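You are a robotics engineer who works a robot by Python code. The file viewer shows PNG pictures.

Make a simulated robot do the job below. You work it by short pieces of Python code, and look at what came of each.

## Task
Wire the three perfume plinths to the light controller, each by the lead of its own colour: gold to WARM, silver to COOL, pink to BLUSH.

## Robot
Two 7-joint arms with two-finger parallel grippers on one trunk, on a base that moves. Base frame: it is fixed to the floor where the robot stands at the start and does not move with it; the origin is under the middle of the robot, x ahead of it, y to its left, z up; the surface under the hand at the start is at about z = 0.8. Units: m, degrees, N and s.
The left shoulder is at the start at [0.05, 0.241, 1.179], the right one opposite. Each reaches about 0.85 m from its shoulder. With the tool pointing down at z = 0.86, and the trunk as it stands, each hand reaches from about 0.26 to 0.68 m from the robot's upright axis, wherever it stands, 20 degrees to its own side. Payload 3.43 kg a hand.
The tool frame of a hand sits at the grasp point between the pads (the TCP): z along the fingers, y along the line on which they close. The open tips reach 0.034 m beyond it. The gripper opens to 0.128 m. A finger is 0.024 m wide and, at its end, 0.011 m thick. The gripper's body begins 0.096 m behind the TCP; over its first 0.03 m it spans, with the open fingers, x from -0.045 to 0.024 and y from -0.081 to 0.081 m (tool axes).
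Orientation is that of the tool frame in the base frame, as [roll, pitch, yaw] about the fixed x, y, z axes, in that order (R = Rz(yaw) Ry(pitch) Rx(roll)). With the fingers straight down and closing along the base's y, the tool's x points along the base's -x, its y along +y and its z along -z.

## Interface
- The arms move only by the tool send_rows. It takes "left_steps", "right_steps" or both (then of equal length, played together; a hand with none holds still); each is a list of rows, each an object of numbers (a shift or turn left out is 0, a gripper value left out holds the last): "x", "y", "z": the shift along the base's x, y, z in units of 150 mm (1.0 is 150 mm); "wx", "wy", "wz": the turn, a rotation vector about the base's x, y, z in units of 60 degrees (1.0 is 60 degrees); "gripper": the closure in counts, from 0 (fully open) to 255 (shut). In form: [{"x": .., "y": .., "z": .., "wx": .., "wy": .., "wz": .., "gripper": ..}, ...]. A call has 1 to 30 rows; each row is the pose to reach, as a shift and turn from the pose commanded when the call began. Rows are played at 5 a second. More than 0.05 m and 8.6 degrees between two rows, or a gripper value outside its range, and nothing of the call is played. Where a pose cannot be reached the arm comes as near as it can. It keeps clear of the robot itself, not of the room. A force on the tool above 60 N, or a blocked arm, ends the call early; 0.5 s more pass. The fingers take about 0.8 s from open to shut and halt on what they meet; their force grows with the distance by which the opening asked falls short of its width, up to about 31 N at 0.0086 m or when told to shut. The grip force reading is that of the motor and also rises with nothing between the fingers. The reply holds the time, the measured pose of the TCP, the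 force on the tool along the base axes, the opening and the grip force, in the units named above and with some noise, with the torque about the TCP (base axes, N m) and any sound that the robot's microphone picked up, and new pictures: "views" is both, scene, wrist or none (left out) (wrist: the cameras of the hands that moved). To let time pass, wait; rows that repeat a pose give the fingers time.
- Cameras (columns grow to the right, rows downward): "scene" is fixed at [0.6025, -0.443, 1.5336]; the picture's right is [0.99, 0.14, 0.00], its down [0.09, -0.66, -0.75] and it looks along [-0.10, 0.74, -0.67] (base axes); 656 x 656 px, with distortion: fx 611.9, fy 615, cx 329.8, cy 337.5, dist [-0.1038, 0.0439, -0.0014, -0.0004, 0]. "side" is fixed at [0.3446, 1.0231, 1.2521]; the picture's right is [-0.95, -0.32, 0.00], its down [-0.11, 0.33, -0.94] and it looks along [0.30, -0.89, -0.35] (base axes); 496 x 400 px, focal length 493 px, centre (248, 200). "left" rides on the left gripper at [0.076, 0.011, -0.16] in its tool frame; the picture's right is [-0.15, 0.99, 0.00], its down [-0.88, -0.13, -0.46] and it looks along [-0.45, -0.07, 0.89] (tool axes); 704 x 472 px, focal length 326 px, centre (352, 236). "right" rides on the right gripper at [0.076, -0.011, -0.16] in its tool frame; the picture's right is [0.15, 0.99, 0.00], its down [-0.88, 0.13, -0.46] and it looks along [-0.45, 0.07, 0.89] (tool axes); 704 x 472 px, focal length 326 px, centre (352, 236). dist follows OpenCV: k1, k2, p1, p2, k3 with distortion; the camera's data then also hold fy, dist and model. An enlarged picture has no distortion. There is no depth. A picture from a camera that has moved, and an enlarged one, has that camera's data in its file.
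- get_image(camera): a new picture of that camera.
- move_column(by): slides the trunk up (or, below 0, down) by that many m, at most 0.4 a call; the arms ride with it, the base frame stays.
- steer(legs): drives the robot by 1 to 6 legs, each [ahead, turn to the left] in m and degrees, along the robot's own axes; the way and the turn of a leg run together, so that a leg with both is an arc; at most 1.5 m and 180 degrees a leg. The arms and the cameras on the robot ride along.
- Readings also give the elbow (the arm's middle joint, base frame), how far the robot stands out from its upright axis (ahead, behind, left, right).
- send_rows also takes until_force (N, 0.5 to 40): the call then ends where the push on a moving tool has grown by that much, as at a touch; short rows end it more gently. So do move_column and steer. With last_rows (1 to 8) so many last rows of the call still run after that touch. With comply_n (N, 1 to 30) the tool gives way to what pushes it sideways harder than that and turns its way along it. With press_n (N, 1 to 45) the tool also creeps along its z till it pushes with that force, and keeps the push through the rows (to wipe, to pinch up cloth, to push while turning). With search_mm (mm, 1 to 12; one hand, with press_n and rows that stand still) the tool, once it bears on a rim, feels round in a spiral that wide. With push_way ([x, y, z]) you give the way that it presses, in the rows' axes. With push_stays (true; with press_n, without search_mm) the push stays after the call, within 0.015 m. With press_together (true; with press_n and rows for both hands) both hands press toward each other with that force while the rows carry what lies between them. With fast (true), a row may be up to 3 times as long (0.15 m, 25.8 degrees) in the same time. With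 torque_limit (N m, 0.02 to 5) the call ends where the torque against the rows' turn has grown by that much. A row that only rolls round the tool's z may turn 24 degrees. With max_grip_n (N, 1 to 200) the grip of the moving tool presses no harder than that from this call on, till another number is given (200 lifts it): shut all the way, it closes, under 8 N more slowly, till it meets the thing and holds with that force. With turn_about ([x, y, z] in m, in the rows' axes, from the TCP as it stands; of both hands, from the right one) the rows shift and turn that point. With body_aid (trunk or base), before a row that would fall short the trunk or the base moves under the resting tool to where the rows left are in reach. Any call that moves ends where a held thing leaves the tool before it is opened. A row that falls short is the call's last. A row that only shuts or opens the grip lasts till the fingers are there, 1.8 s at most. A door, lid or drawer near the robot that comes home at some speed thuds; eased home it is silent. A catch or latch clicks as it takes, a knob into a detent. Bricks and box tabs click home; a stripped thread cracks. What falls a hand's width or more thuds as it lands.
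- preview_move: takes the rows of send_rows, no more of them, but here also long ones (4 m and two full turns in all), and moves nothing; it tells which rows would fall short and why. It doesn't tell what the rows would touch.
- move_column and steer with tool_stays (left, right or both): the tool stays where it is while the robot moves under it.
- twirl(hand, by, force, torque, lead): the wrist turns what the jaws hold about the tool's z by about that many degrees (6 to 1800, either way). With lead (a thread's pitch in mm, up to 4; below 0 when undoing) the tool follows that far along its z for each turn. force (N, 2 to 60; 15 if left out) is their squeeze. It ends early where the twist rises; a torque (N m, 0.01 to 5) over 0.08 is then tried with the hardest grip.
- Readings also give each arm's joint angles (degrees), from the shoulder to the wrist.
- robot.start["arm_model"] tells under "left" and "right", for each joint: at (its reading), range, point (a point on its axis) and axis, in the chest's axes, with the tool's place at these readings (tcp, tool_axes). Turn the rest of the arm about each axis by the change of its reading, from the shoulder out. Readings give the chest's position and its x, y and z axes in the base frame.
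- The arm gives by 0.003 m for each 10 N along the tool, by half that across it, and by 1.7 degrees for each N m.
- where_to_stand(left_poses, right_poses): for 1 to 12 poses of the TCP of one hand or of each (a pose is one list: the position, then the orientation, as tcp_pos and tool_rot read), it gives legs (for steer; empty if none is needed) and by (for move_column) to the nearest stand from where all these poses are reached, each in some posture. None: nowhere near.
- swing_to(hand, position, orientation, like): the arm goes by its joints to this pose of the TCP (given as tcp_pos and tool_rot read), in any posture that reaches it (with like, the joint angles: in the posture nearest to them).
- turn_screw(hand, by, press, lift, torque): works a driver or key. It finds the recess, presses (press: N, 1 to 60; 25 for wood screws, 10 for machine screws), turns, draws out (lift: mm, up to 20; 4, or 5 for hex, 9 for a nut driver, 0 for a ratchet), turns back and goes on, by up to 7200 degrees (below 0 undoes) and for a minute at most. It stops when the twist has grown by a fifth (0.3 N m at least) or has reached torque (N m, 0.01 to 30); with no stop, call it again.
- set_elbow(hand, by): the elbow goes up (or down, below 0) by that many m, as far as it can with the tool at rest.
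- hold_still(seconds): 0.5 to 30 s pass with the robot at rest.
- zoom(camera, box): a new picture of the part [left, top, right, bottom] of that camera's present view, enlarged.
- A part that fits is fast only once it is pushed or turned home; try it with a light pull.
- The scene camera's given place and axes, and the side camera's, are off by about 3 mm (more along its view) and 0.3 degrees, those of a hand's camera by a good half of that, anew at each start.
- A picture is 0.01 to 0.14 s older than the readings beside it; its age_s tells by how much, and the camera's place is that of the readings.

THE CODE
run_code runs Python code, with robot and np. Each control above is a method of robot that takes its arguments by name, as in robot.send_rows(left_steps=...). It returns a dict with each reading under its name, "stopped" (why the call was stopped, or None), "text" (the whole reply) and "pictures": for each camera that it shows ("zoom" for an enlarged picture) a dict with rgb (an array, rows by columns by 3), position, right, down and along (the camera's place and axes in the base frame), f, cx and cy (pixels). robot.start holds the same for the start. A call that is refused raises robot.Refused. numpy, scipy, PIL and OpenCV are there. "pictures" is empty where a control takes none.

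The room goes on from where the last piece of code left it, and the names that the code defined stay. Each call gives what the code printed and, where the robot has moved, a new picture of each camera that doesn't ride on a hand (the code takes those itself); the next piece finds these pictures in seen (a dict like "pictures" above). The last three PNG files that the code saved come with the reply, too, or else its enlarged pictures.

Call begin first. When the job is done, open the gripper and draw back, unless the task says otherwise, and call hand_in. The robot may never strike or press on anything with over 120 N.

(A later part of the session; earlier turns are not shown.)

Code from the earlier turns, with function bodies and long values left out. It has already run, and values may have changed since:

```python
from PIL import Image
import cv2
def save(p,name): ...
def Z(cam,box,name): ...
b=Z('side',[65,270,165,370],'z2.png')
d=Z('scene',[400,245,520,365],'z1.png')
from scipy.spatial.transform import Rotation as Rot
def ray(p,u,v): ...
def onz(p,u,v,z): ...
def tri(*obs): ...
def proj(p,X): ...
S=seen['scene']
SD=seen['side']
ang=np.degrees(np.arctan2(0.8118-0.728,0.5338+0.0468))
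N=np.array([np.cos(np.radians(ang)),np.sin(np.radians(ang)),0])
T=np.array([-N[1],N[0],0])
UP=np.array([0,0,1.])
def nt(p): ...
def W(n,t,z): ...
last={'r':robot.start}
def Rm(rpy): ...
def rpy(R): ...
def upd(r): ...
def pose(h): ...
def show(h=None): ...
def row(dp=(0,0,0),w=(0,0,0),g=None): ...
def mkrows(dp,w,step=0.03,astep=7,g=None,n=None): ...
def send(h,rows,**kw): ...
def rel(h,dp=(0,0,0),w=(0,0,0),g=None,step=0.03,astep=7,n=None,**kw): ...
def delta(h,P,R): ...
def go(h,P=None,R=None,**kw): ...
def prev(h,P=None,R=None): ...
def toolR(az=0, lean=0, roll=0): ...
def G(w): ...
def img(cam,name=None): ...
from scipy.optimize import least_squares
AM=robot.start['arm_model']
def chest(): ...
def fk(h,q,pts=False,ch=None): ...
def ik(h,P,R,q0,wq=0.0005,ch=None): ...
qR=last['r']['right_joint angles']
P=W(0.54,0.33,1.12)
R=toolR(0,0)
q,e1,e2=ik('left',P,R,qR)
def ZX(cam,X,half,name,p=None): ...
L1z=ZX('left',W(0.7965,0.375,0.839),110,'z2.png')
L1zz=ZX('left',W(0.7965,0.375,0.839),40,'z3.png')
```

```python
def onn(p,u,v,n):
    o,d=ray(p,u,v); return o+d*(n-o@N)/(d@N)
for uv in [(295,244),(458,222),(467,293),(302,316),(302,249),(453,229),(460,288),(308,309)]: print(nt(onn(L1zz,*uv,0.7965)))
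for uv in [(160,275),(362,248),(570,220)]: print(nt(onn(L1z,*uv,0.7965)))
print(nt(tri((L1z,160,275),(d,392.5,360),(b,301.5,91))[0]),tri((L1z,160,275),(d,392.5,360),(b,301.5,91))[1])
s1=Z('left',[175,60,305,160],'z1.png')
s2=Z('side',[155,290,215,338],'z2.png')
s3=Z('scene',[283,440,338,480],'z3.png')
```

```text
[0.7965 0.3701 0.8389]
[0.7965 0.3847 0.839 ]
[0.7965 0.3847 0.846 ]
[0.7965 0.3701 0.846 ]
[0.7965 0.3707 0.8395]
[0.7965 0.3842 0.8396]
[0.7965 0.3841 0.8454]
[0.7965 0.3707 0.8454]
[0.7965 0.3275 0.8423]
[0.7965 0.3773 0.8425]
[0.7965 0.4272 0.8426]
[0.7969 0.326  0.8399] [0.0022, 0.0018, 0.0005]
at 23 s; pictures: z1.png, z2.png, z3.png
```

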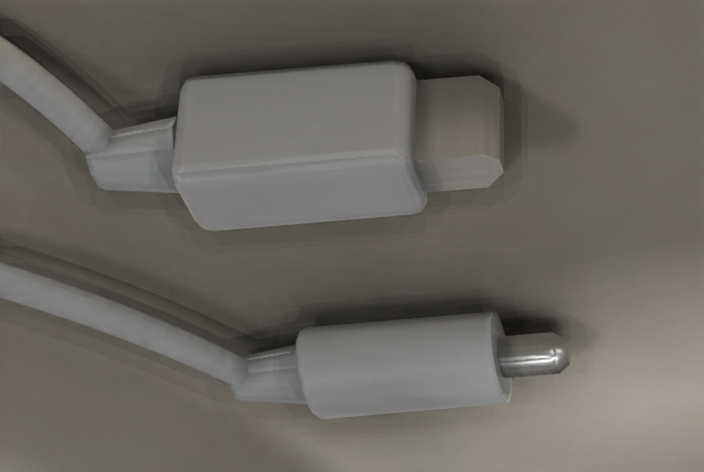

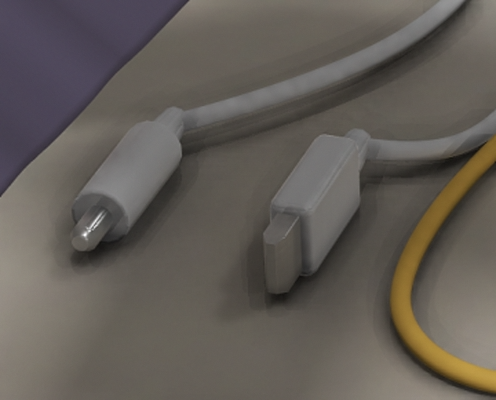

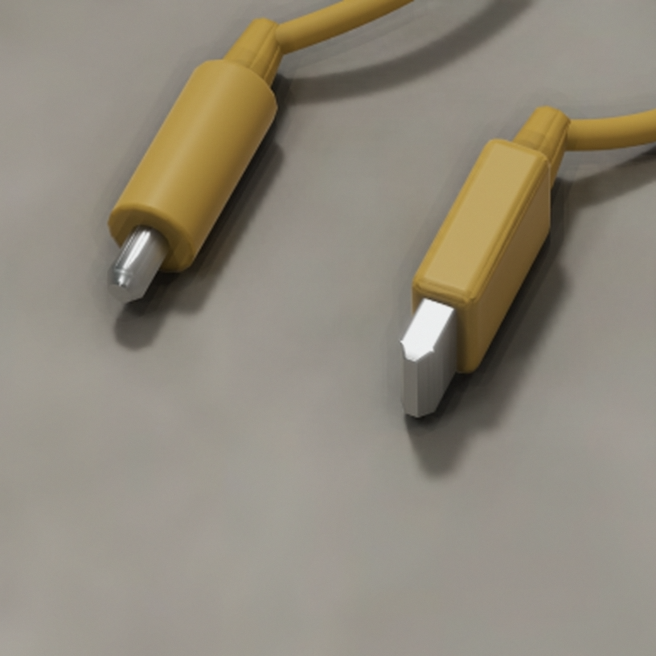

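```python
go('left',W(0.66,0.30,0.93),toolR(30,10),g=G(0.03)); go('left',W(0.70,0.32,0.90),toolR(88,8)); show('left')
def mark(p,pts,name,col=(0,255,0),rad=3):
    im=p['rgb'].copy()
    for X in pts:
        u,v=proj(p,X); cv2.circle(im,(int(round(u*16)),int(round(v*16))),rad*16,col,1,cv2.LINE_AA,4)
    Image.fromarray(im).save(name)
def tips(h):
    P,R=pose(h); w=last['r'][h+'_grip_width']
    return [P+R@np.array([x,y,0.034]) for x in(-0.012,0.012) for y in (-w/2,w/2,-w/2-0.011,w/2+0.011)]
P,R=pose('left')
p1=img('left','z1.png')
p2=ZX('left',P+R@[0,0,0.034],70,'z2.png'); mark(p2,tips('left'),'z2.png')
p3=ZX('side',P+R@[0,0,0.034],45,'z3.png',SD); mark(p3,tips('left'),'z3.png')
```

```text
left ntz [0.7005 0.3185 0.8975] rpy [-179.9, 8.1, -83.8] F(ntz) [0.9 0.8 0.5] M [-0.03 -0.04 -0.04] w 0.0306 gf 0.1 q [85.7, 34.0, -92.8, 86.1, 81.6, -90.6, 140.4]
at 28 s; pictures: scene, side, z1.png, z2.png, z3.png
```

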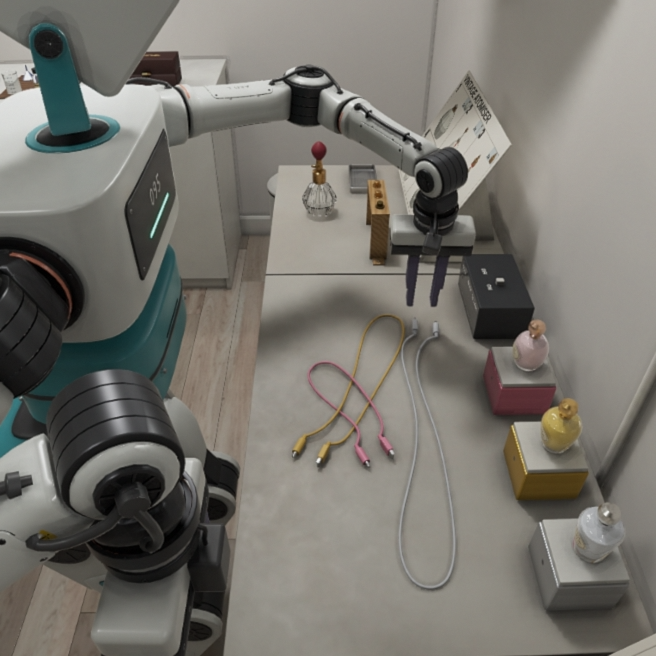

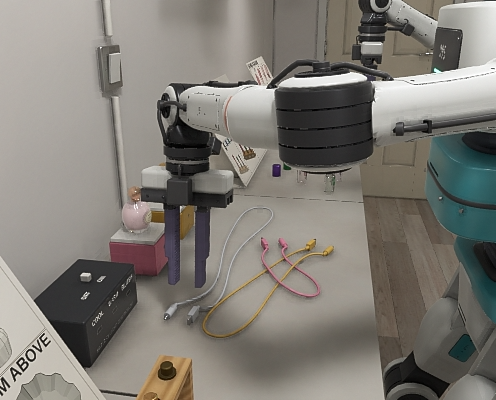

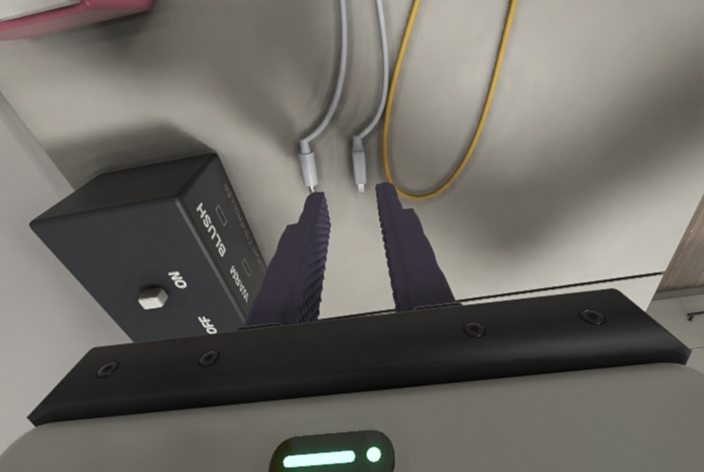

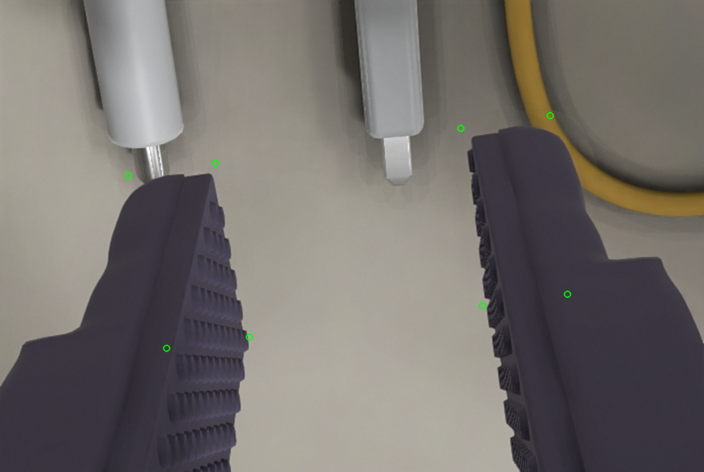

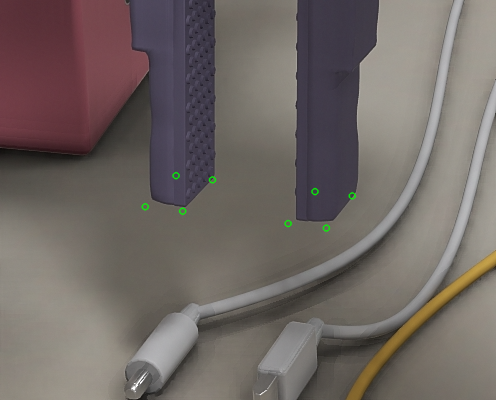

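```python
q1=Z('left',[275,125,395,205],'z1.png')
q2=Z('scene',[400,305,455,350],'z2.png')
print('barrel tip',tri((s1,571,353),(s2,84,241)), nt(tri((s1,571,353),(s2,84,241))[0]))
for k,uv in dict(tip=(571,353),front=(503,358),back=(305,372),rel=(240,379)).items(): print(k,nt(onz(s1,*uv,0.806)))
print('flat top face',[nt(onz(s1,*uv,0.818)) for uv in [(178,172),(410,152),(428,212),(205,231)]])
print('flat bottom',[nt(onz(s1,*uv,0.80)) for uv in [(182,78),(410,61)]])
```

```text
barrel tip (array([0.6766, 0.4413, 0.809 ]), [0.001, 0.001]) [0.7327 0.3401 0.809 ]
tip [0.7375 0.3386 0.806 ]
front [0.7364 0.3293 0.806 ]
back [0.7331 0.3025 0.806 ]
rel [0.7325 0.2935 0.806 ]
flat top face [array([0.6874, 0.3107, 0.818 ]), array([0.6897, 0.3352, 0.818 ]), array([0.6981, 0.3339, 0.818 ]), array([0.6957, 0.3092, 0.818 ])]
flat bottom [array([0.6906, 0.3079, 0.8   ]), array([0.6933, 0.3334, 0.8   ])]
at 28 s; pictures: z1.png, z2.png
```

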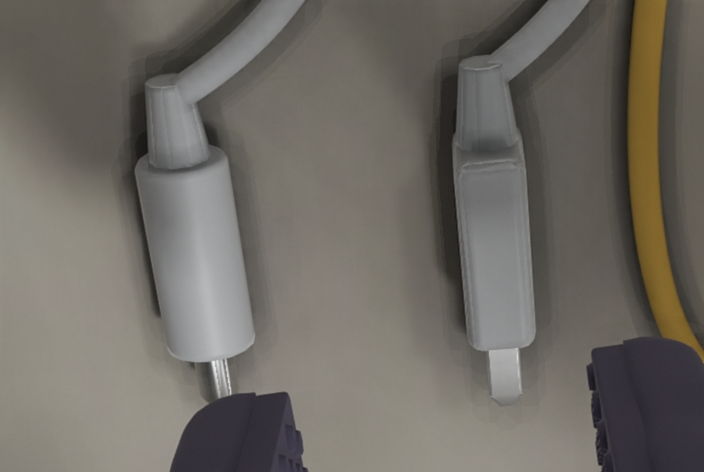

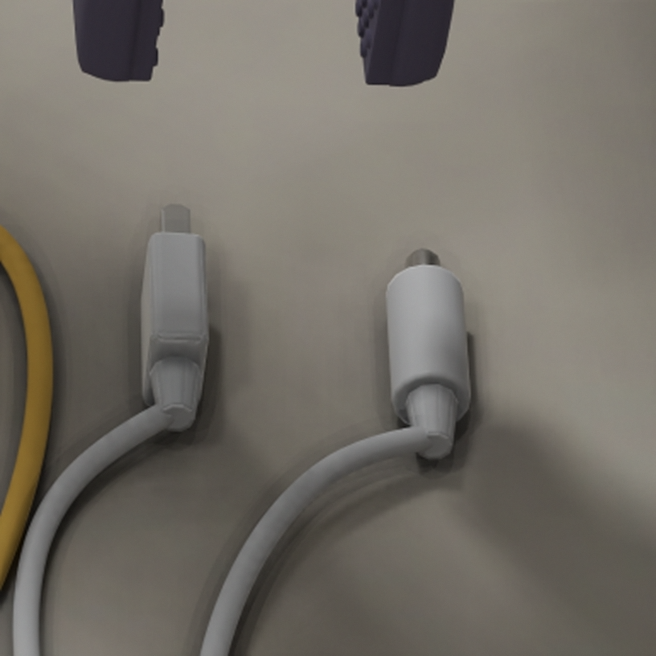

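```python
for k,uv in dict(frontL=(166,345),frontR=(255,340),backL=(135,170),backR=(229,160),rel=(164,84)).items(): print('hand',k,nt(onz(q1,*uv,0.806)))
for k,uv in dict(frontL=(386,288),frontR=(463,286),backL=(391,405),backR=(470,400),rel=(434,447)).items(): print('scene',k,nt(onz(q2,*uv,0.806)))
print('flat', [nt(onz(q1,*uv,0.816)) for uv in [(469,347),(535,345),(456,170),(526,167),(506,404)]])
print('flat', [nt(onz(q2,*uv,0.816)) for uv in [(149,235),(204,235),(148,342),(207,340)]])
go('left',W(0.70,0.40,0.88),toolR(88,0)); go('left',W(0.70,0.40,0.846),toolR(88,0)); show('left')
r=rel('left',[0,0,-0.018],n=18,until_force=2); show('left')
r=upd(robot.hold_still(seconds=0.6)); show('left')
rel('left',[0,0,0.04]); show('left')
```

```text
hand frontL [0.7405 0.3298 0.806 ]
hand frontR [0.7284 0.3314 0.806 ]
hand backL [0.7379 0.305  0.806 ]
hand backR [0.7257 0.306  0.806 ]
hand rel [0.7312 0.2948 0.806 ]
scene frontL [0.7274 0.3267 0.806 ]
scene frontR [0.7394 0.3271 0.806 ]
scene backL [0.7245 0.2993 0.806 ]
scene backR [0.7367 0.3004 0.806 ]
scene rel [0.7298 0.2897 0.806 ]
flat [array([0.6992, 0.3331, 0.816 ]), array([0.6907, 0.3345, 0.816 ]), array([0.6966, 0.309 , 0.816 ]), array([0.688 , 0.3102, 0.816 ]), array([0.6958, 0.3423, 0.816 ])]
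flat [array([0.6899, 0.3279, 0.816 ]), array([0.6984, 0.3278, 0.816 ]), array([0.687 , 0.3027, 0.816 ]), array([0.696 , 0.3031, 0.816 ])]
left ntz [0.7001 0.399  0.8462] rpy [179.9, 0.3, -83.8] F(ntz) [ 0.5  0.  -0.1] M [-0.01  0.   -0.01] w 0.0306 gf 0.0 q [80.7, 46.7, -93.0, 84.4, 84.4, -79.9, 126.3]
STOPPED: stopped in row 14 (left hand): the force on the tool changed by as much as was asked; the commanded pose now lies on the row's line, as far along as the tool got
left ntz [0.6996 0.3997 0.8348] rpy [-180.0, 0.3, -83.8] F(ntz) [0.7 0.5 1. ] M [-0.02  0.01 -0.04] w 0.0306 gf 0.1 q [79.3, 46.4, -93.1, 83.6, 83.6, -78.6, 125.9]
STOPPED stopped in row 14 (left hand): the force on the tool changed by as much as was asked; the commanded pose now lies on the row's line, as far along as the tool got
left ntz [0.6996 0.3997 0.8348] rpy [-180.0, 0.3, -83.8] F(ntz) [-0.2  0.7  1.3] M [0.   0.01 0.02] w 0.0306 gf 0.1 q [79.3, 46.4, -93.1, 83.5, 83.6, -78.6, 125.9]
left ntz [0.699  0.4005 0.8747] rpy [-180.0, 0.3, -83.8] F(ntz) [-0.  -0.2  0.6] M [-0.04  0.04 -0.02] w 0.0306 gf 0.0 q [82.7, 47.8, -90.9, 86.2, 85.3, -83.4, 126.5]
at 34 s; pictures: scene, side
```

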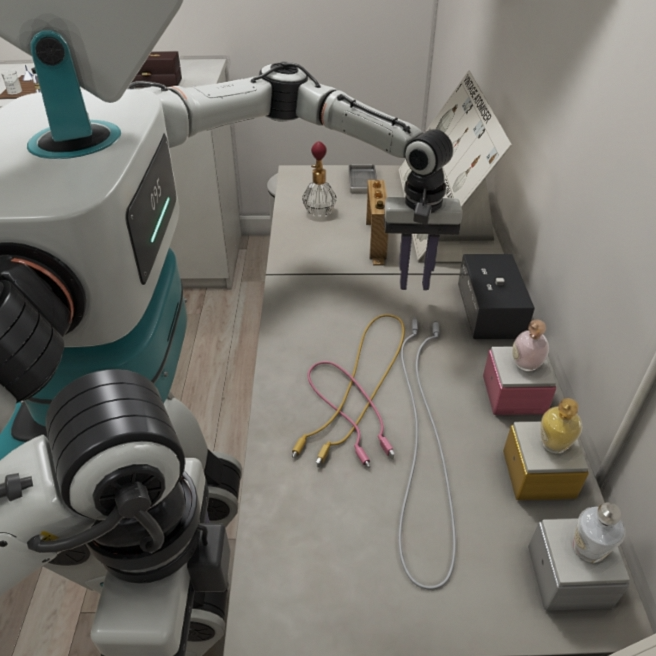

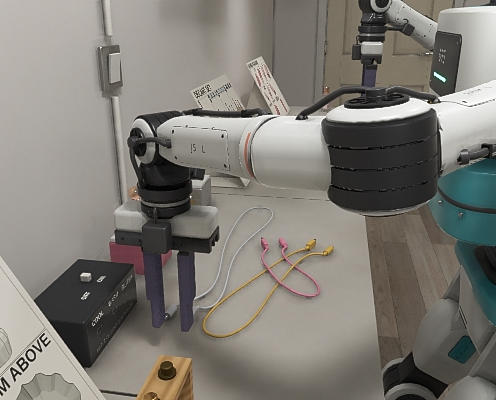

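```python
def dirv(az): return np.cos(np.radians(az))*N+np.sin(np.radians(az))*T
def fine(h,P,R,tol=0.0006,it=3,**kw):
    for i in range(it):
        dp,w=delta(h,P,R)
        if i>0 and np.linalg.norm(dp)<tol and np.linalg.norm(w)<0.35: break
        r=rel(h,dp,w,**kw)
        if r['stopped']: break
    dp,w=delta(h,P,R); print('err mm',(nt(dp)*1000).round(1),'deg',nt(w).round(2))
def grip(h,w=None,n=4,**kw):
    return send(h,[row(g=255 if w is None else G(w))]*n,**kw)
def handz(h,name,half=70,off=(0,0,0.03)):
    P,R=pose(h); return ZX(h,P+R@np.array(off),half,name)
R=toolR(84,0)
go('left',W(0.7328,0.315,0.875),R,g=G(0.026))
fine('left',W(0.7328,0.315,0.852),R)
fine('left',W(0.7328,0.315,0.836),R,step=0.005); show('left')
h1=handz('left','z1.png')
P,_=pose('left'); ZX('scene',P-0.03*UP,35,'z2.png',S); ZX('side',P-0.03*UP,40,'z3.png',SD);
```

```text
err mm [-0.7  0.4  0.9] deg [0.21 0.08 0.31]
err mm [1.4 0.9 1.2] deg [ 0.41  0.06 -0.09]
left ntz [0.7314 0.3141 0.8348] rpy [-179.9, -0.4, -87.7] F(ntz) [-0.4 -1.3  0. ] M [-0.01 -0.01 -0.03] w 0.0263 gf 0.1 q [79.0, 32.1, -91.5, 74.0, 83.1, -80.1, 126.6]
at 40 s; pictures: scene, side, z1.png, z2.png, z3.png
```

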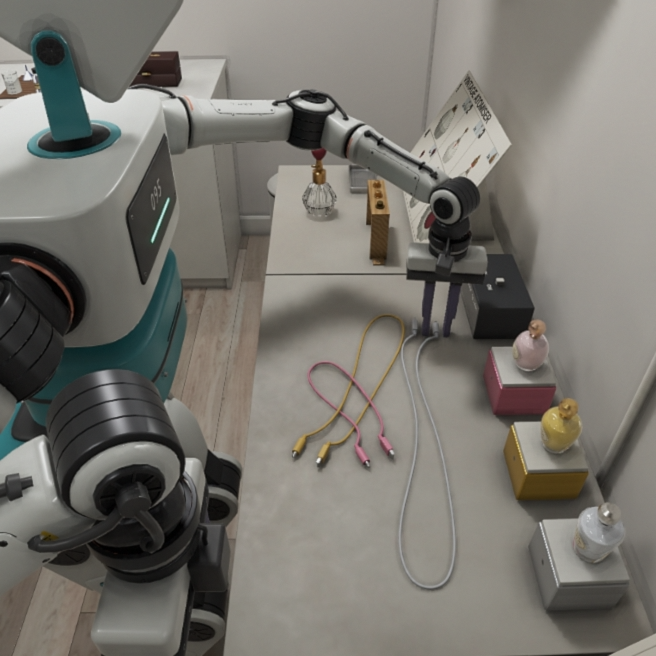

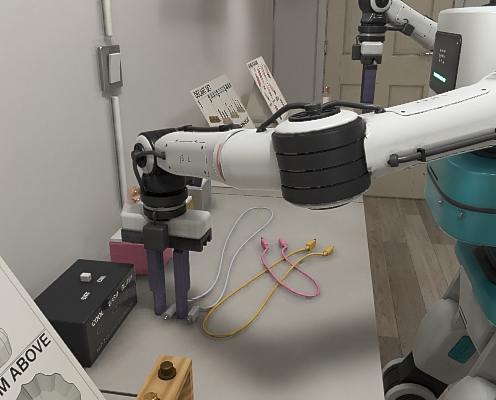

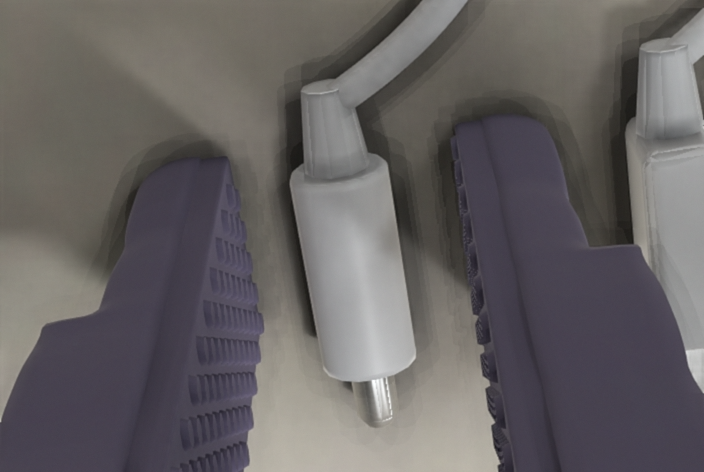

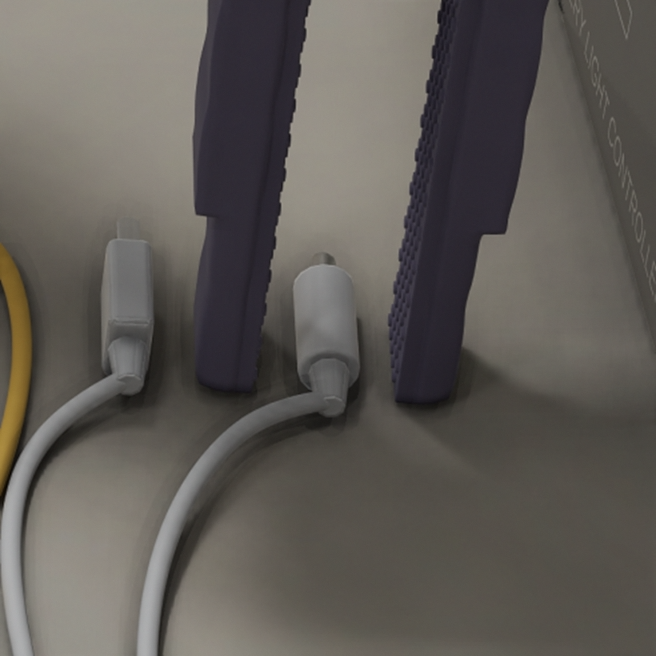

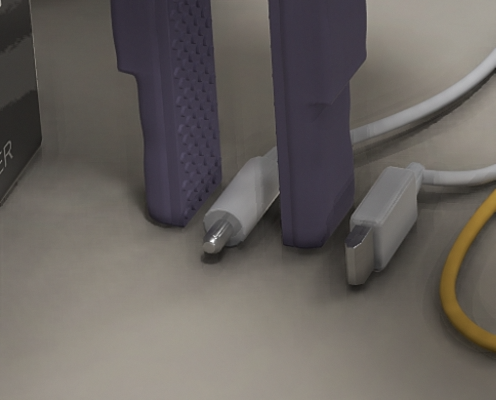

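```python
rel('left',0.001*UP+0.0007*N)
grip('left',max_grip_n=20); show('left')
rel('left',[0,0,0.05],step=0.015); show('left')
h1=handz('left','z1.png')
prev('left',W(0.70,0.02,0.84),toolR(0,0))
prev('left',W(0.68,-0.06,0.84),toolR(0,0))
prev('left',W(0.62,-0.08,0.84),toolR(0,0))
```

```text
left ntz [0.7328 0.3128 0.8352] rpy [-179.9, -0.4, -87.7] F(ntz) [-1.1 -0.4  0.4] M [-0.01  0.    0.  ] w 0.0111 gf 20.0 q [79.0, 32.0, -91.4, 73.8, 83.2, -80.2, 126.4]
left ntz [0.7337 0.3153 0.8859] rpy [-179.9, -0.4, -87.7] F(ntz) [-0.6  0.2 -0.2] M [ 0.02  0.02 -0.01] w 0.0111 gf 20.2 q [83.9, 33.3, -90.5, 76.3, 86.2, -84.8, 127.1]
every row is in reach
left hand would fall short: row 10, 11 (row 10: the arm would meet the robot's body; short by 0.024 m and 5.0 degrees; no clear posture reaches the last pose from here; it does with the tool turned by [-9.0, -12.0, 0.0] degrees about the base axes; with body_aid the robot looks for a place from which the rows are in reach)
left hand would fall short: row 10, 11 (row 10: the arm would meet the robot's body; short by 0.012 m and 2.0 degrees; no clear posture reaches the last pose from here; it does with the tool turned by [-15.0, -2.0, 0.0] degrees about the base axes; with body_aid the robot looks for a place from which the rows are in reach)
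at 43 s; pictures: scene, side, z1.png
```

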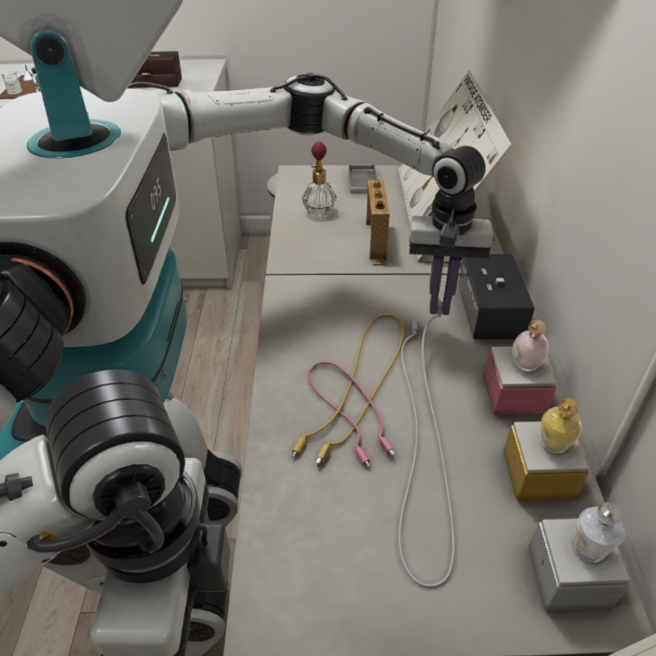

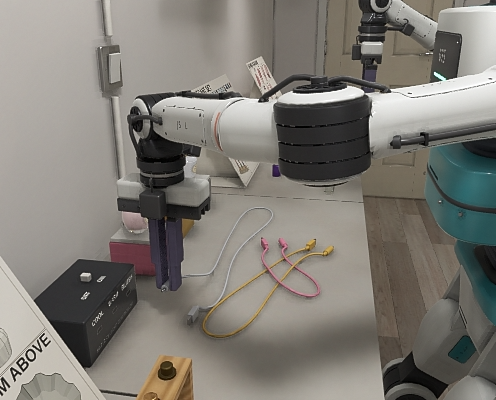

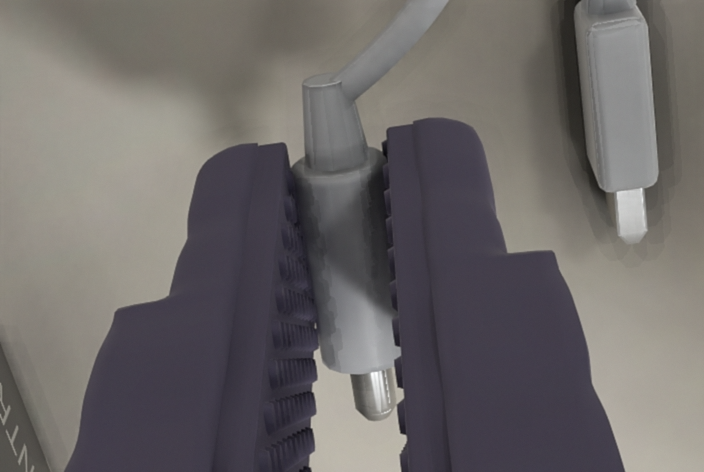

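```python
go('left',W(0.72,0.27,0.96),toolR(70,0),step=0.02,astep=5)
go('left',W(0.715,0.15,0.96),toolR(30,0),step=0.02,astep=5); show('left')
save(img('scene'),'z1.png')
go('left',W(0.71,0.03,0.93),toolR(0,0),step=0.02,astep=5); show('left')
img('left','z2.png');
```

```text
left ntz [0.7133 0.15   0.9596] rpy [179.9, 0.0, -141.6] F(ntz) [-0.3 -0.3 -0.5] M [ 0.02 -0.   -0.02] w 0.0111 gf 20.3 q [90.3, 11.6, -87.6, 70.2, 89.4, -92.5, 88.6]
left ntz [0.7101 0.0301 0.9314] rpy [-179.9, 0.0, -172.1] F(ntz) [-0.7  0.2  0.7] M [ 0.01 -0.   -0.01] w 0.0111 gf 20.3 q [87.4, -10.6, -87.6, 47.4, 86.1, -90.1, 57.6]
at 49 s; pictures: scene, side, z1.png, z2.png
```

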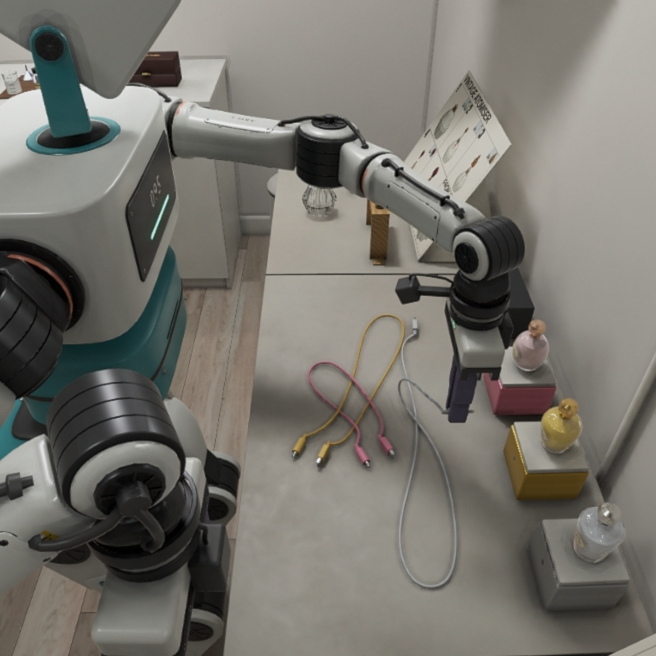

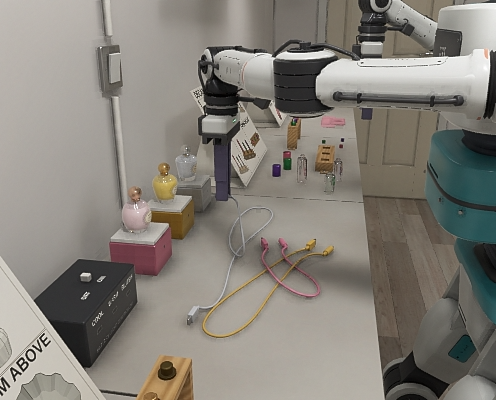

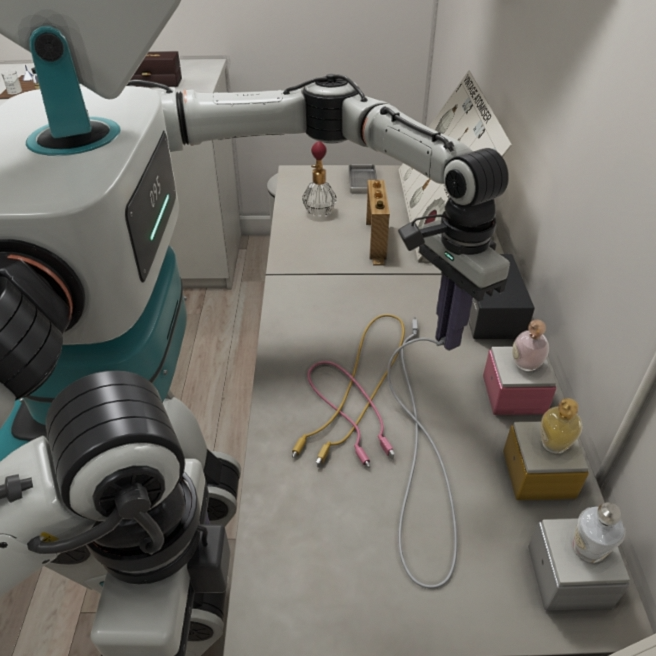

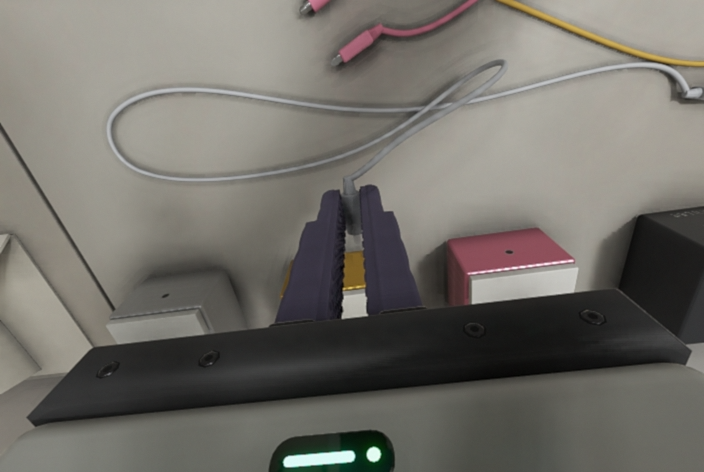

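```python
def chest_at(n,t,hd,z=1.178): 
    return W(n,t,z),Rot.from_euler('z',ang+hd,degrees=True).as_matrix()
qL=last['r']['left_joint angles']
for n_,t_,hd in [(0.184,0.111,-40),(0.184,0.111,-50),(0.2,0.06,-35),(0.184,-0.05,-20),(0.184,-0.15,0)]:
    ch=chest_at(n_,t_,hd); print(n_,t_,hd)
    for P,R in [(W(0.785,-0.162,0.87),toolR(0,0)),(W(0.785,0.0,0.87),toolR(0,0)),(W(0.785,0.156,0.87),toolR(0,0)),(W(0.49,0.05,0.836),toolR(-110,0))]:
        print('   ',ik('left',P,R,qL,ch=ch))
print(robot.where_to_stand(left_poses=[W(0.785,-0.162,0.87).tolist()+rpy(toolR(0,0)).tolist()])['text'])
```

```text
0.184 0.111 -40
    (array([ 82.4,  11. , -87.8,  35. ,  85.1, -84.3,  64.1]), np.float64(0.0), np.float64(0.0))
    (array([ 80.6,  46.6, -88.5,  80.7,  84.5, -83.6,  74.3]), np.float64(0.0), np.float64(0.0))
    (array([ 80.4,  73.2, -91.3,  98.7,  85.6, -80.1,  66. ]), np.float64(0.0), np.float64(0.0))
    (array([  82.9,   43.8, -108.8,  136.4,   69. ,  -77.8,   25.7]), np.float64(0.0), np.float64(0.0))
0.184 0.111 -50
    (array([ 81.3,  33.2, -87.5,  58.4,  85. , -84.2,  75.3]), np.float64(0.0), np.float64(0.0))
    (array([ 80.1,  64.2, -89.7,  92.1,  85.4, -81.5,  78.2]), np.float64(0.0), np.float64(0.0))
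    (array([ 80.9,  90.7, -94.2, 106.4,  86.3, -77.2,  66.1]), np.float64(0.0), np.float64(0.0))
    (array([ 54.1,  56. , -81.3, 141. ,  63.2, -92.5,  23.1]), np.float64(0.0076), np.float64(2.3))
0.2 0.06 -35
    (array([ 81.9,  16.1, -88.3,  50.9,  84.3, -84.7,  69.9]), np.float64(0.0), np.float64(0.0))
    (array([ 80.5,  48. , -89. ,  86.6,  84. , -83.6,  73.9]), np.float64(0.0), np.float64(0.0))
    (array([ 80.4,  73.9, -91.6, 101.1,  85.3, -80. ,  62.6]), np.float64(0.0), np.float64(0.0))
    (array([ 56.7,  47.4, -85. , 141. ,  61.3, -95. ,  16.4]), np.float64(0.0028), np.float64(0.8))
0.184 -0.05 -20
    (array([ 82.1,   8.9, -88.9,  47. ,  84.4, -84.6,  58.3]), np.float64(0.0), np.float64(0.0))
    (array([ 81.2,  39. , -89. ,  76.8,  84.4, -84. ,  58. ]), np.float64(0.0), np.float64(0.0))
    (array([ 80.6,  61. , -89.6,  84.9,  86.1, -81.7,  44.2]), np.float64(0.0), np.float64(0.0))
    (array([ 56.9,  57.5, -83.6, 141. ,  63.3, -90.3,  -7.5]), np.float64(0.0039), np.float64(1.2))
0.184 -0.15 0
    (array([ 82.4, -18.3, -88.9,  12.6,  85. , -83.8,  31.1]), np.float64(0.0), np.float64(0.0))
    (array([ 82.2,  16.9, -89.2,  53.3,  84.8, -84.4,  36.6]), np.float64(0.0), np.float64(0.0))
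    (array([ 81.8,  33.7, -88.3,  55. ,  86. , -83.8,  21.5]), np.float64(0.0), np.float64(0.0))
    (array([  86.9,   54.1, -111.3,  133. ,   71.9,  -74.1,  -28.2]), np.float64(0.0), np.float64(0.0))
legs: [[0.0, -90.0], [0.075, 0.0], [0.0, 30.0]]
by: 0.0
at 49 s; pictures: scene, side
```

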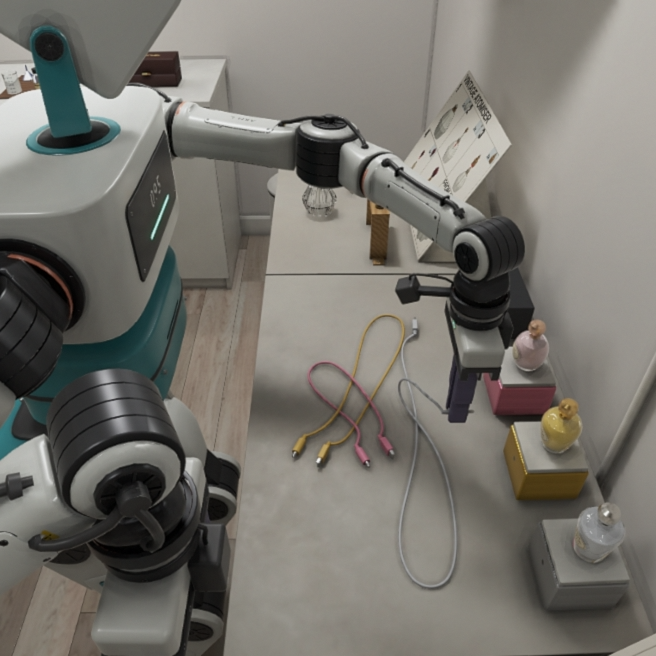

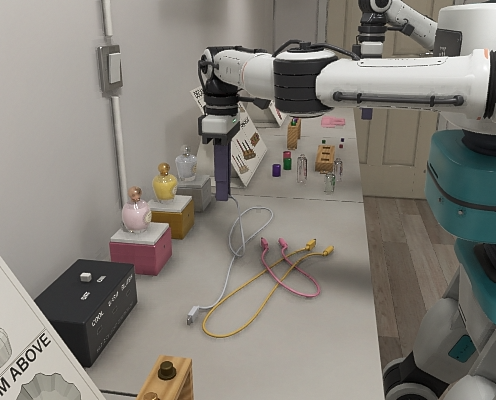

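```python
r=upd(robot.steer(legs=[[0,-47]],tool_stays='left')); print(r['stopped'],r['robot x, y, heading'],r['stands out']); show()
prev('left',W(0.785,-0.162,0.87),toolR(0,0))
```

```text
None [0.167, 0.1364, -37.9] [0.482, 0.28, 0.584, 0.604]
left ntz [0.711  0.038  0.9316] rpy [-179.7, -0.1, -171.3] F(ntz) [ 0.3 -0.2  0. ] M [ 0.01 -0.    0.03] w 0.0111 gf 19.6 q [89.1, 68.1, -90.4, 110.9, 89.3, -88.7, 89.5]
right ntz [ 0.0285 -0.3647  1.049 ] rpy [180.0, 0.0, 142.0] F(ntz) [-0.6  0.1  0.3] M [ 0.01 -0.02 -0.01] w 0.1281 gf 0.1 q [113.5, 106.1, -84.0, 129.9, 104.1, -115.8, 26.6]
every row is in reach
at 56 s; pictures: scene, side
```

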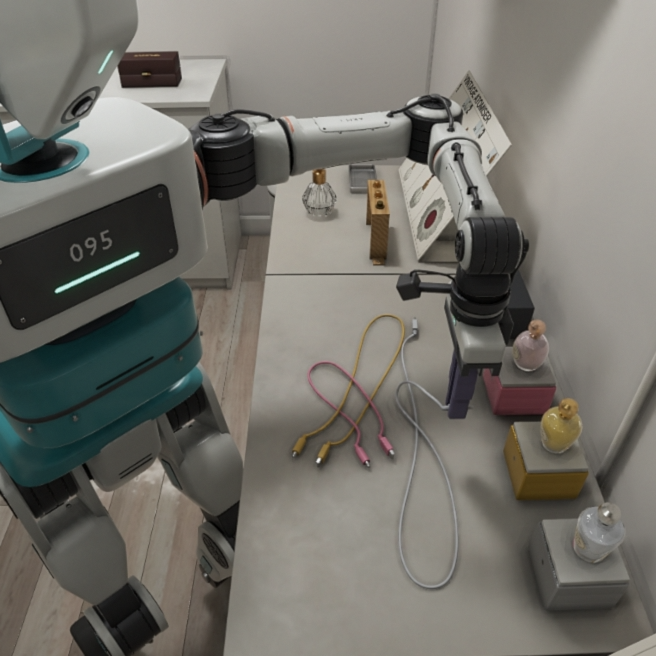

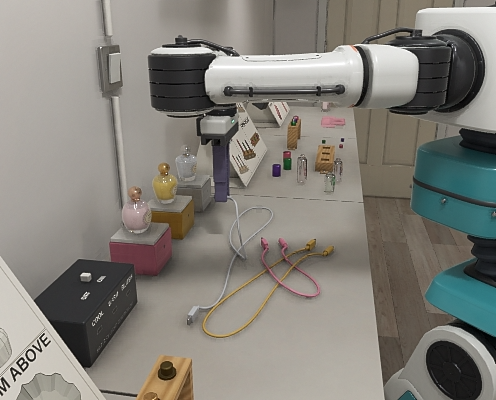

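```python
grip('left',n=2,max_grip_n=200)
go('left',W(0.72,-0.162,0.90),toolR(0,0),step=0.015)
go('left',W(0.757,-0.162,0.869),toolR(0,0),step=0.008); show('left')
def tri3(X,hh=45,hs=25,hd=22):
    A=ZX('left',X,hh,'z1.png'); B=ZX('scene',X,hs,'z2.png',S); C=ZX('side',X,hd,'z3.png',SD); return A,B,C
A,B,C=tri3(W(0.788,-0.162,0.84))
```

```text
left ntz [ 0.7577 -0.1589  0.8701] rpy [180.0, -0.3, -171.8] F(ntz) [ 0.2  0.3 -0.2] M [ 0.05 -0.01  0.02] w 0.0111 gf 19.6 q [82.7, 28.2, -90.2, 60.2, 86.5, -83.6, 78.3]
at 62 s; pictures: scene, side, z1.png, z2.png, z3.png
```

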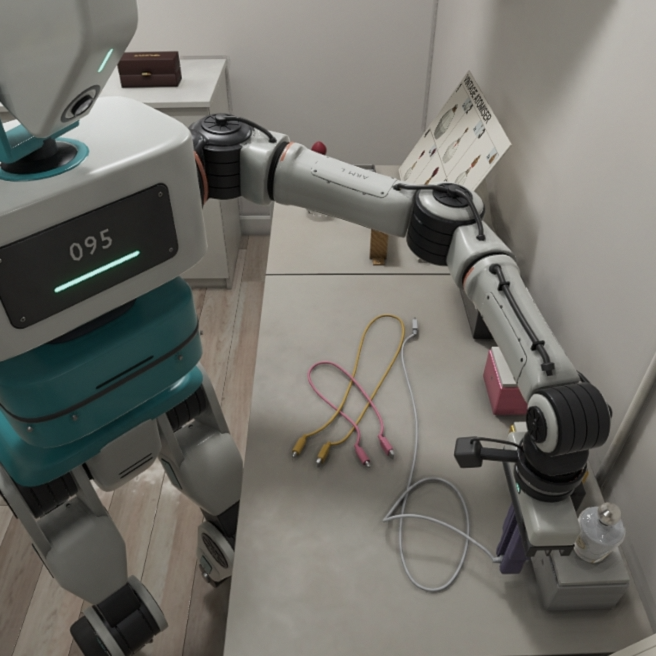

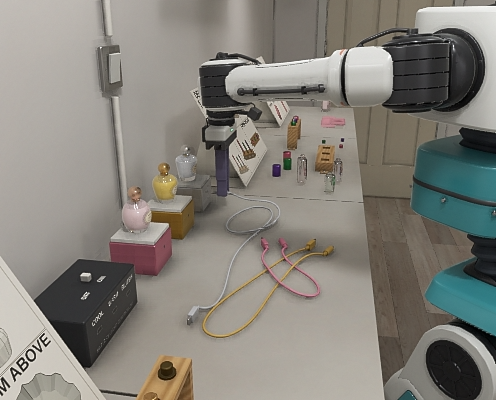

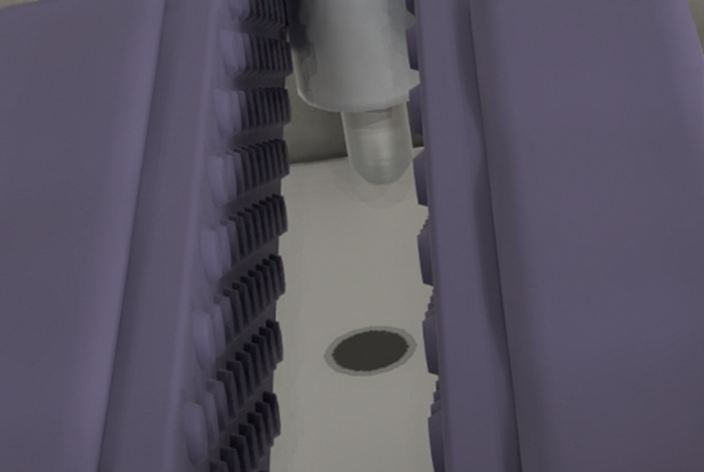

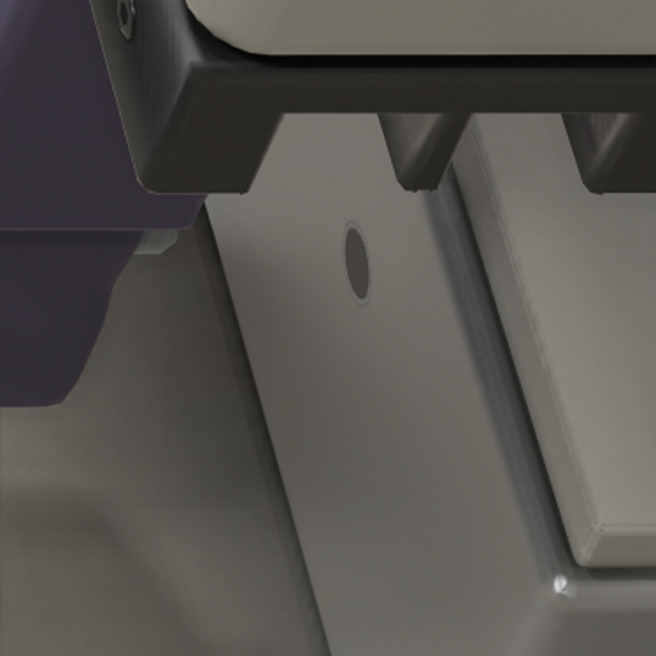

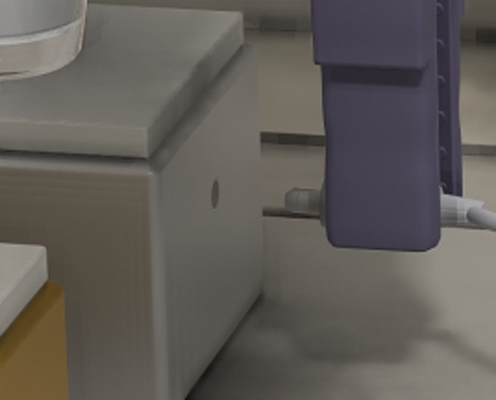

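```python
so,e1=tri((A,370.5,351),(C,214.5,193.5)); tp,e2=tri((A,381.5,172),(C,287,199))
print(nt(so),e1,nt(tp),e2,'diff',nt(so-tp)*1000)
print(nt(tri((A,370.5,351),(B,357,263))[0]))
P,R=pose('left'); print('tip in tool',R.T@(tp-P))
print('rim',[nt(onn(A,*uv,0.7965)) for uv in [(324,356),(417,345),(331,356),(410,346)]])
print('face bottom',nt(onz(A,290,165,0.8005)),nt(onz(A,415,148,0.8005)))
print('pin',[nt(onz(A,*uv,0.8414)) for uv in [(342,113),(408,105),(347,160),(412,152)]])
print('body front',[nt(onz(A,*uv,0.8414)) for uv in [(297,92),(420,80)]])
r=send('left',[row(g=250),row(g=255),row(g=255),row(g=255)],max_grip_n=200); show('left')
```

```text
[ 0.7974 -0.1619  0.8414] [0.0014, 0.0014] [ 0.7796 -0.1584  0.8423] [0.0013, 0.0013] diff [17.7419 -3.4799 -0.8764]
[ 0.798  -0.1622  0.8412]
tip in tool [-0.0221  0.0005  0.0277]
rim [array([ 0.7965, -0.1656,  0.8453]), array([ 0.7965, -0.1575,  0.8454]), array([ 0.7965, -0.165 ,  0.8454]), array([ 0.7965, -0.1581,  0.8454])]
face bottom [ 0.801  -0.1701  0.8005] [ 0.801  -0.1571  0.8005]
pin [array([ 0.7755, -0.1609,  0.8414]), array([ 0.7756, -0.1553,  0.8414]), array([ 0.78  , -0.1611,  0.8414]), array([ 0.78  , -0.1556,  0.8414])]
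body front [array([ 0.773 , -0.1643,  0.8414]), array([ 0.7734, -0.154 ,  0.8414])]
left ntz [ 0.7577 -0.1584  0.8701] rpy [180.0, -0.3, -171.8] F(ntz) [ 0.1 -0.3 -0.4] M [-0.01 -0.01  0.05] w 0.0111 gf 19.9 q [82.7, 28.3, -90.2, 60.4, 86.5, -83.6, 78.4]
at 63 s; pictures: scene, side
```

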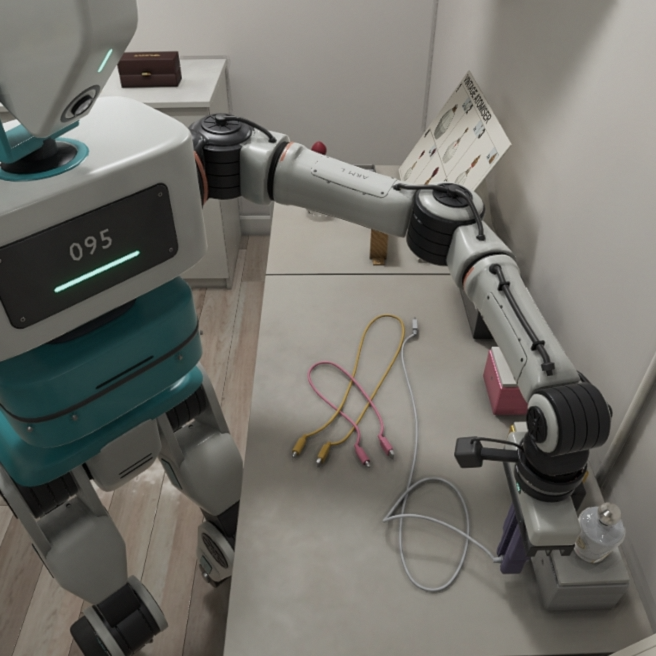

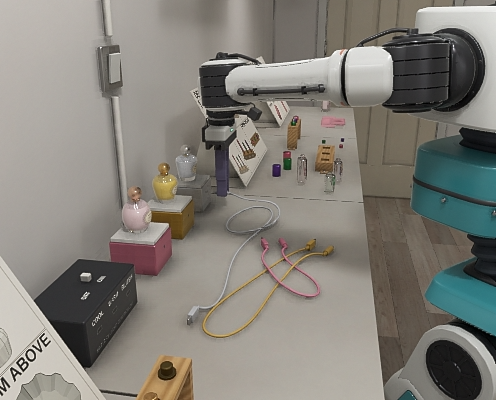

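```python
rel('left',W(0.0137,-0.0038,-0.0009),n=5,max_grip_n=200); upd(robot.hold_still(seconds=0.6)); show('left')
A,B,C=tri3(W(0.793,-0.162,0.841),hh=40,hs=20,hd=16)
```

```text
left ntz [ 0.7693 -0.1636  0.8695] rpy [180.0, -0.3, -171.8] F(ntz) [0.2 1.  0. ] M [ 0.02 -0.   -0.01] w 0.0111 gf 19.6 q [82.5, 26.3, -89.8, 54.9, 86.6, -83.7, 74.9]
at 65 s; pictures: scene, side, z1.png, z2.png, z3.png
```

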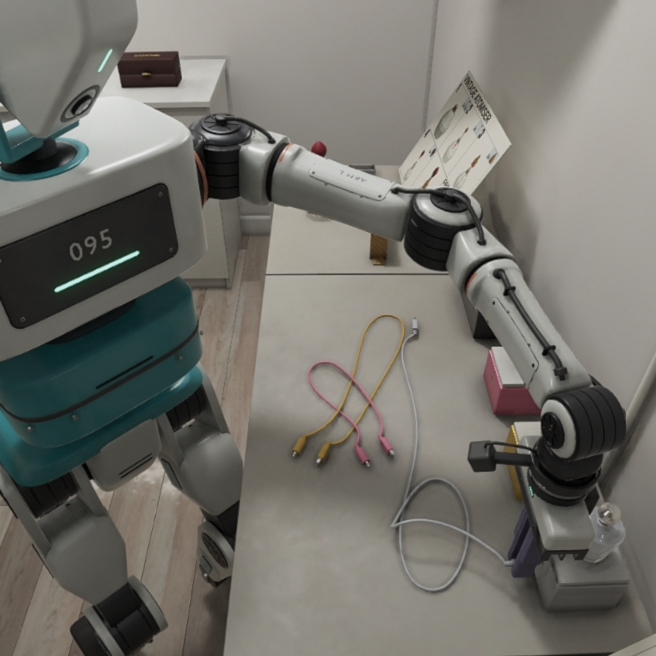

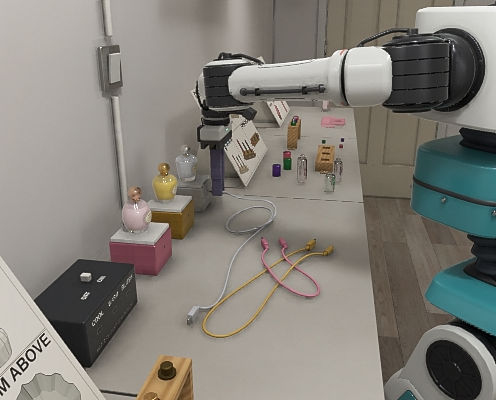

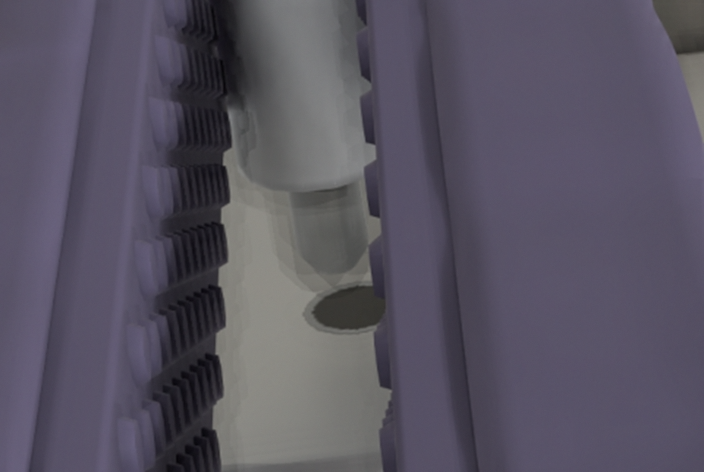

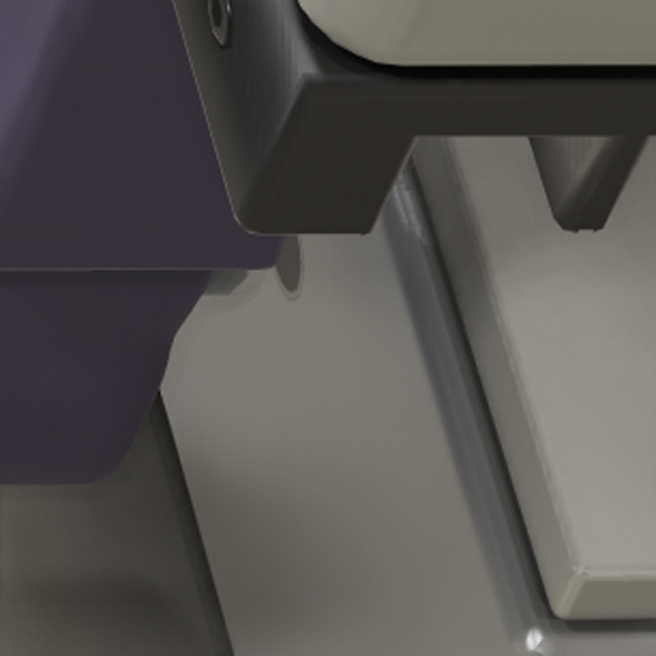

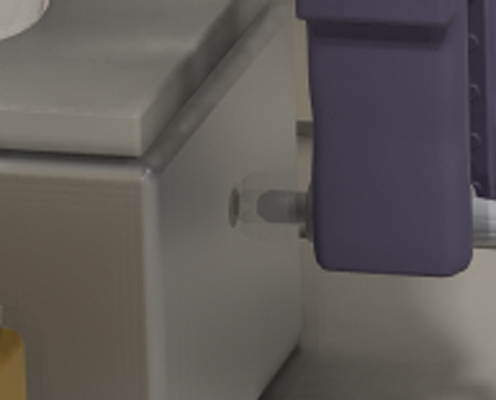

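```python
so,e1=tri((A,357,308),(C,234.5,207)); tp,e2=tri((A,333,265),(C,259,206))
print(nt(so),e1,nt(tp),e2,'diff',nt(so-tp)*1000)
rel('left',W(0.002,0.0012,0.0),n=2); show('left')
upd(robot.hold_still(seconds=0.6)); show('left')
A,B,C=tri3(W(0.793,-0.162,0.841),hh=40,hs=20,hd=16)
```

```text
[ 0.7974 -0.1627  0.841 ] [0.0015, 0.0015] [ 0.7936 -0.164   0.8409] [0.0015, 0.0015] diff [3.7841 1.2758 0.0684]
left ntz [ 0.7722 -0.1629  0.8692] rpy [180.0, -0.3, -171.8] F(ntz) [-0.4 -0.2 -0.6] M [-0.01  0.    0.01] w 0.0111 gf 20.1 q [82.5, 26.2, -89.7, 54.4, 86.6, -83.7, 74.5]
left ntz [ 0.7719 -0.1629  0.8691] rpy [180.0, -0.3, -171.8] F(ntz) [ 0.2 -1.5 -0.5] M [-0.02  0.03  0.01] w 0.0111 gf 19.8 q [82.5, 26.2, -89.7, 54.4, 86.6, -83.7, 74.5]
at 66 s; pictures: scene, side, z1.png, z2.png, z3.png
```

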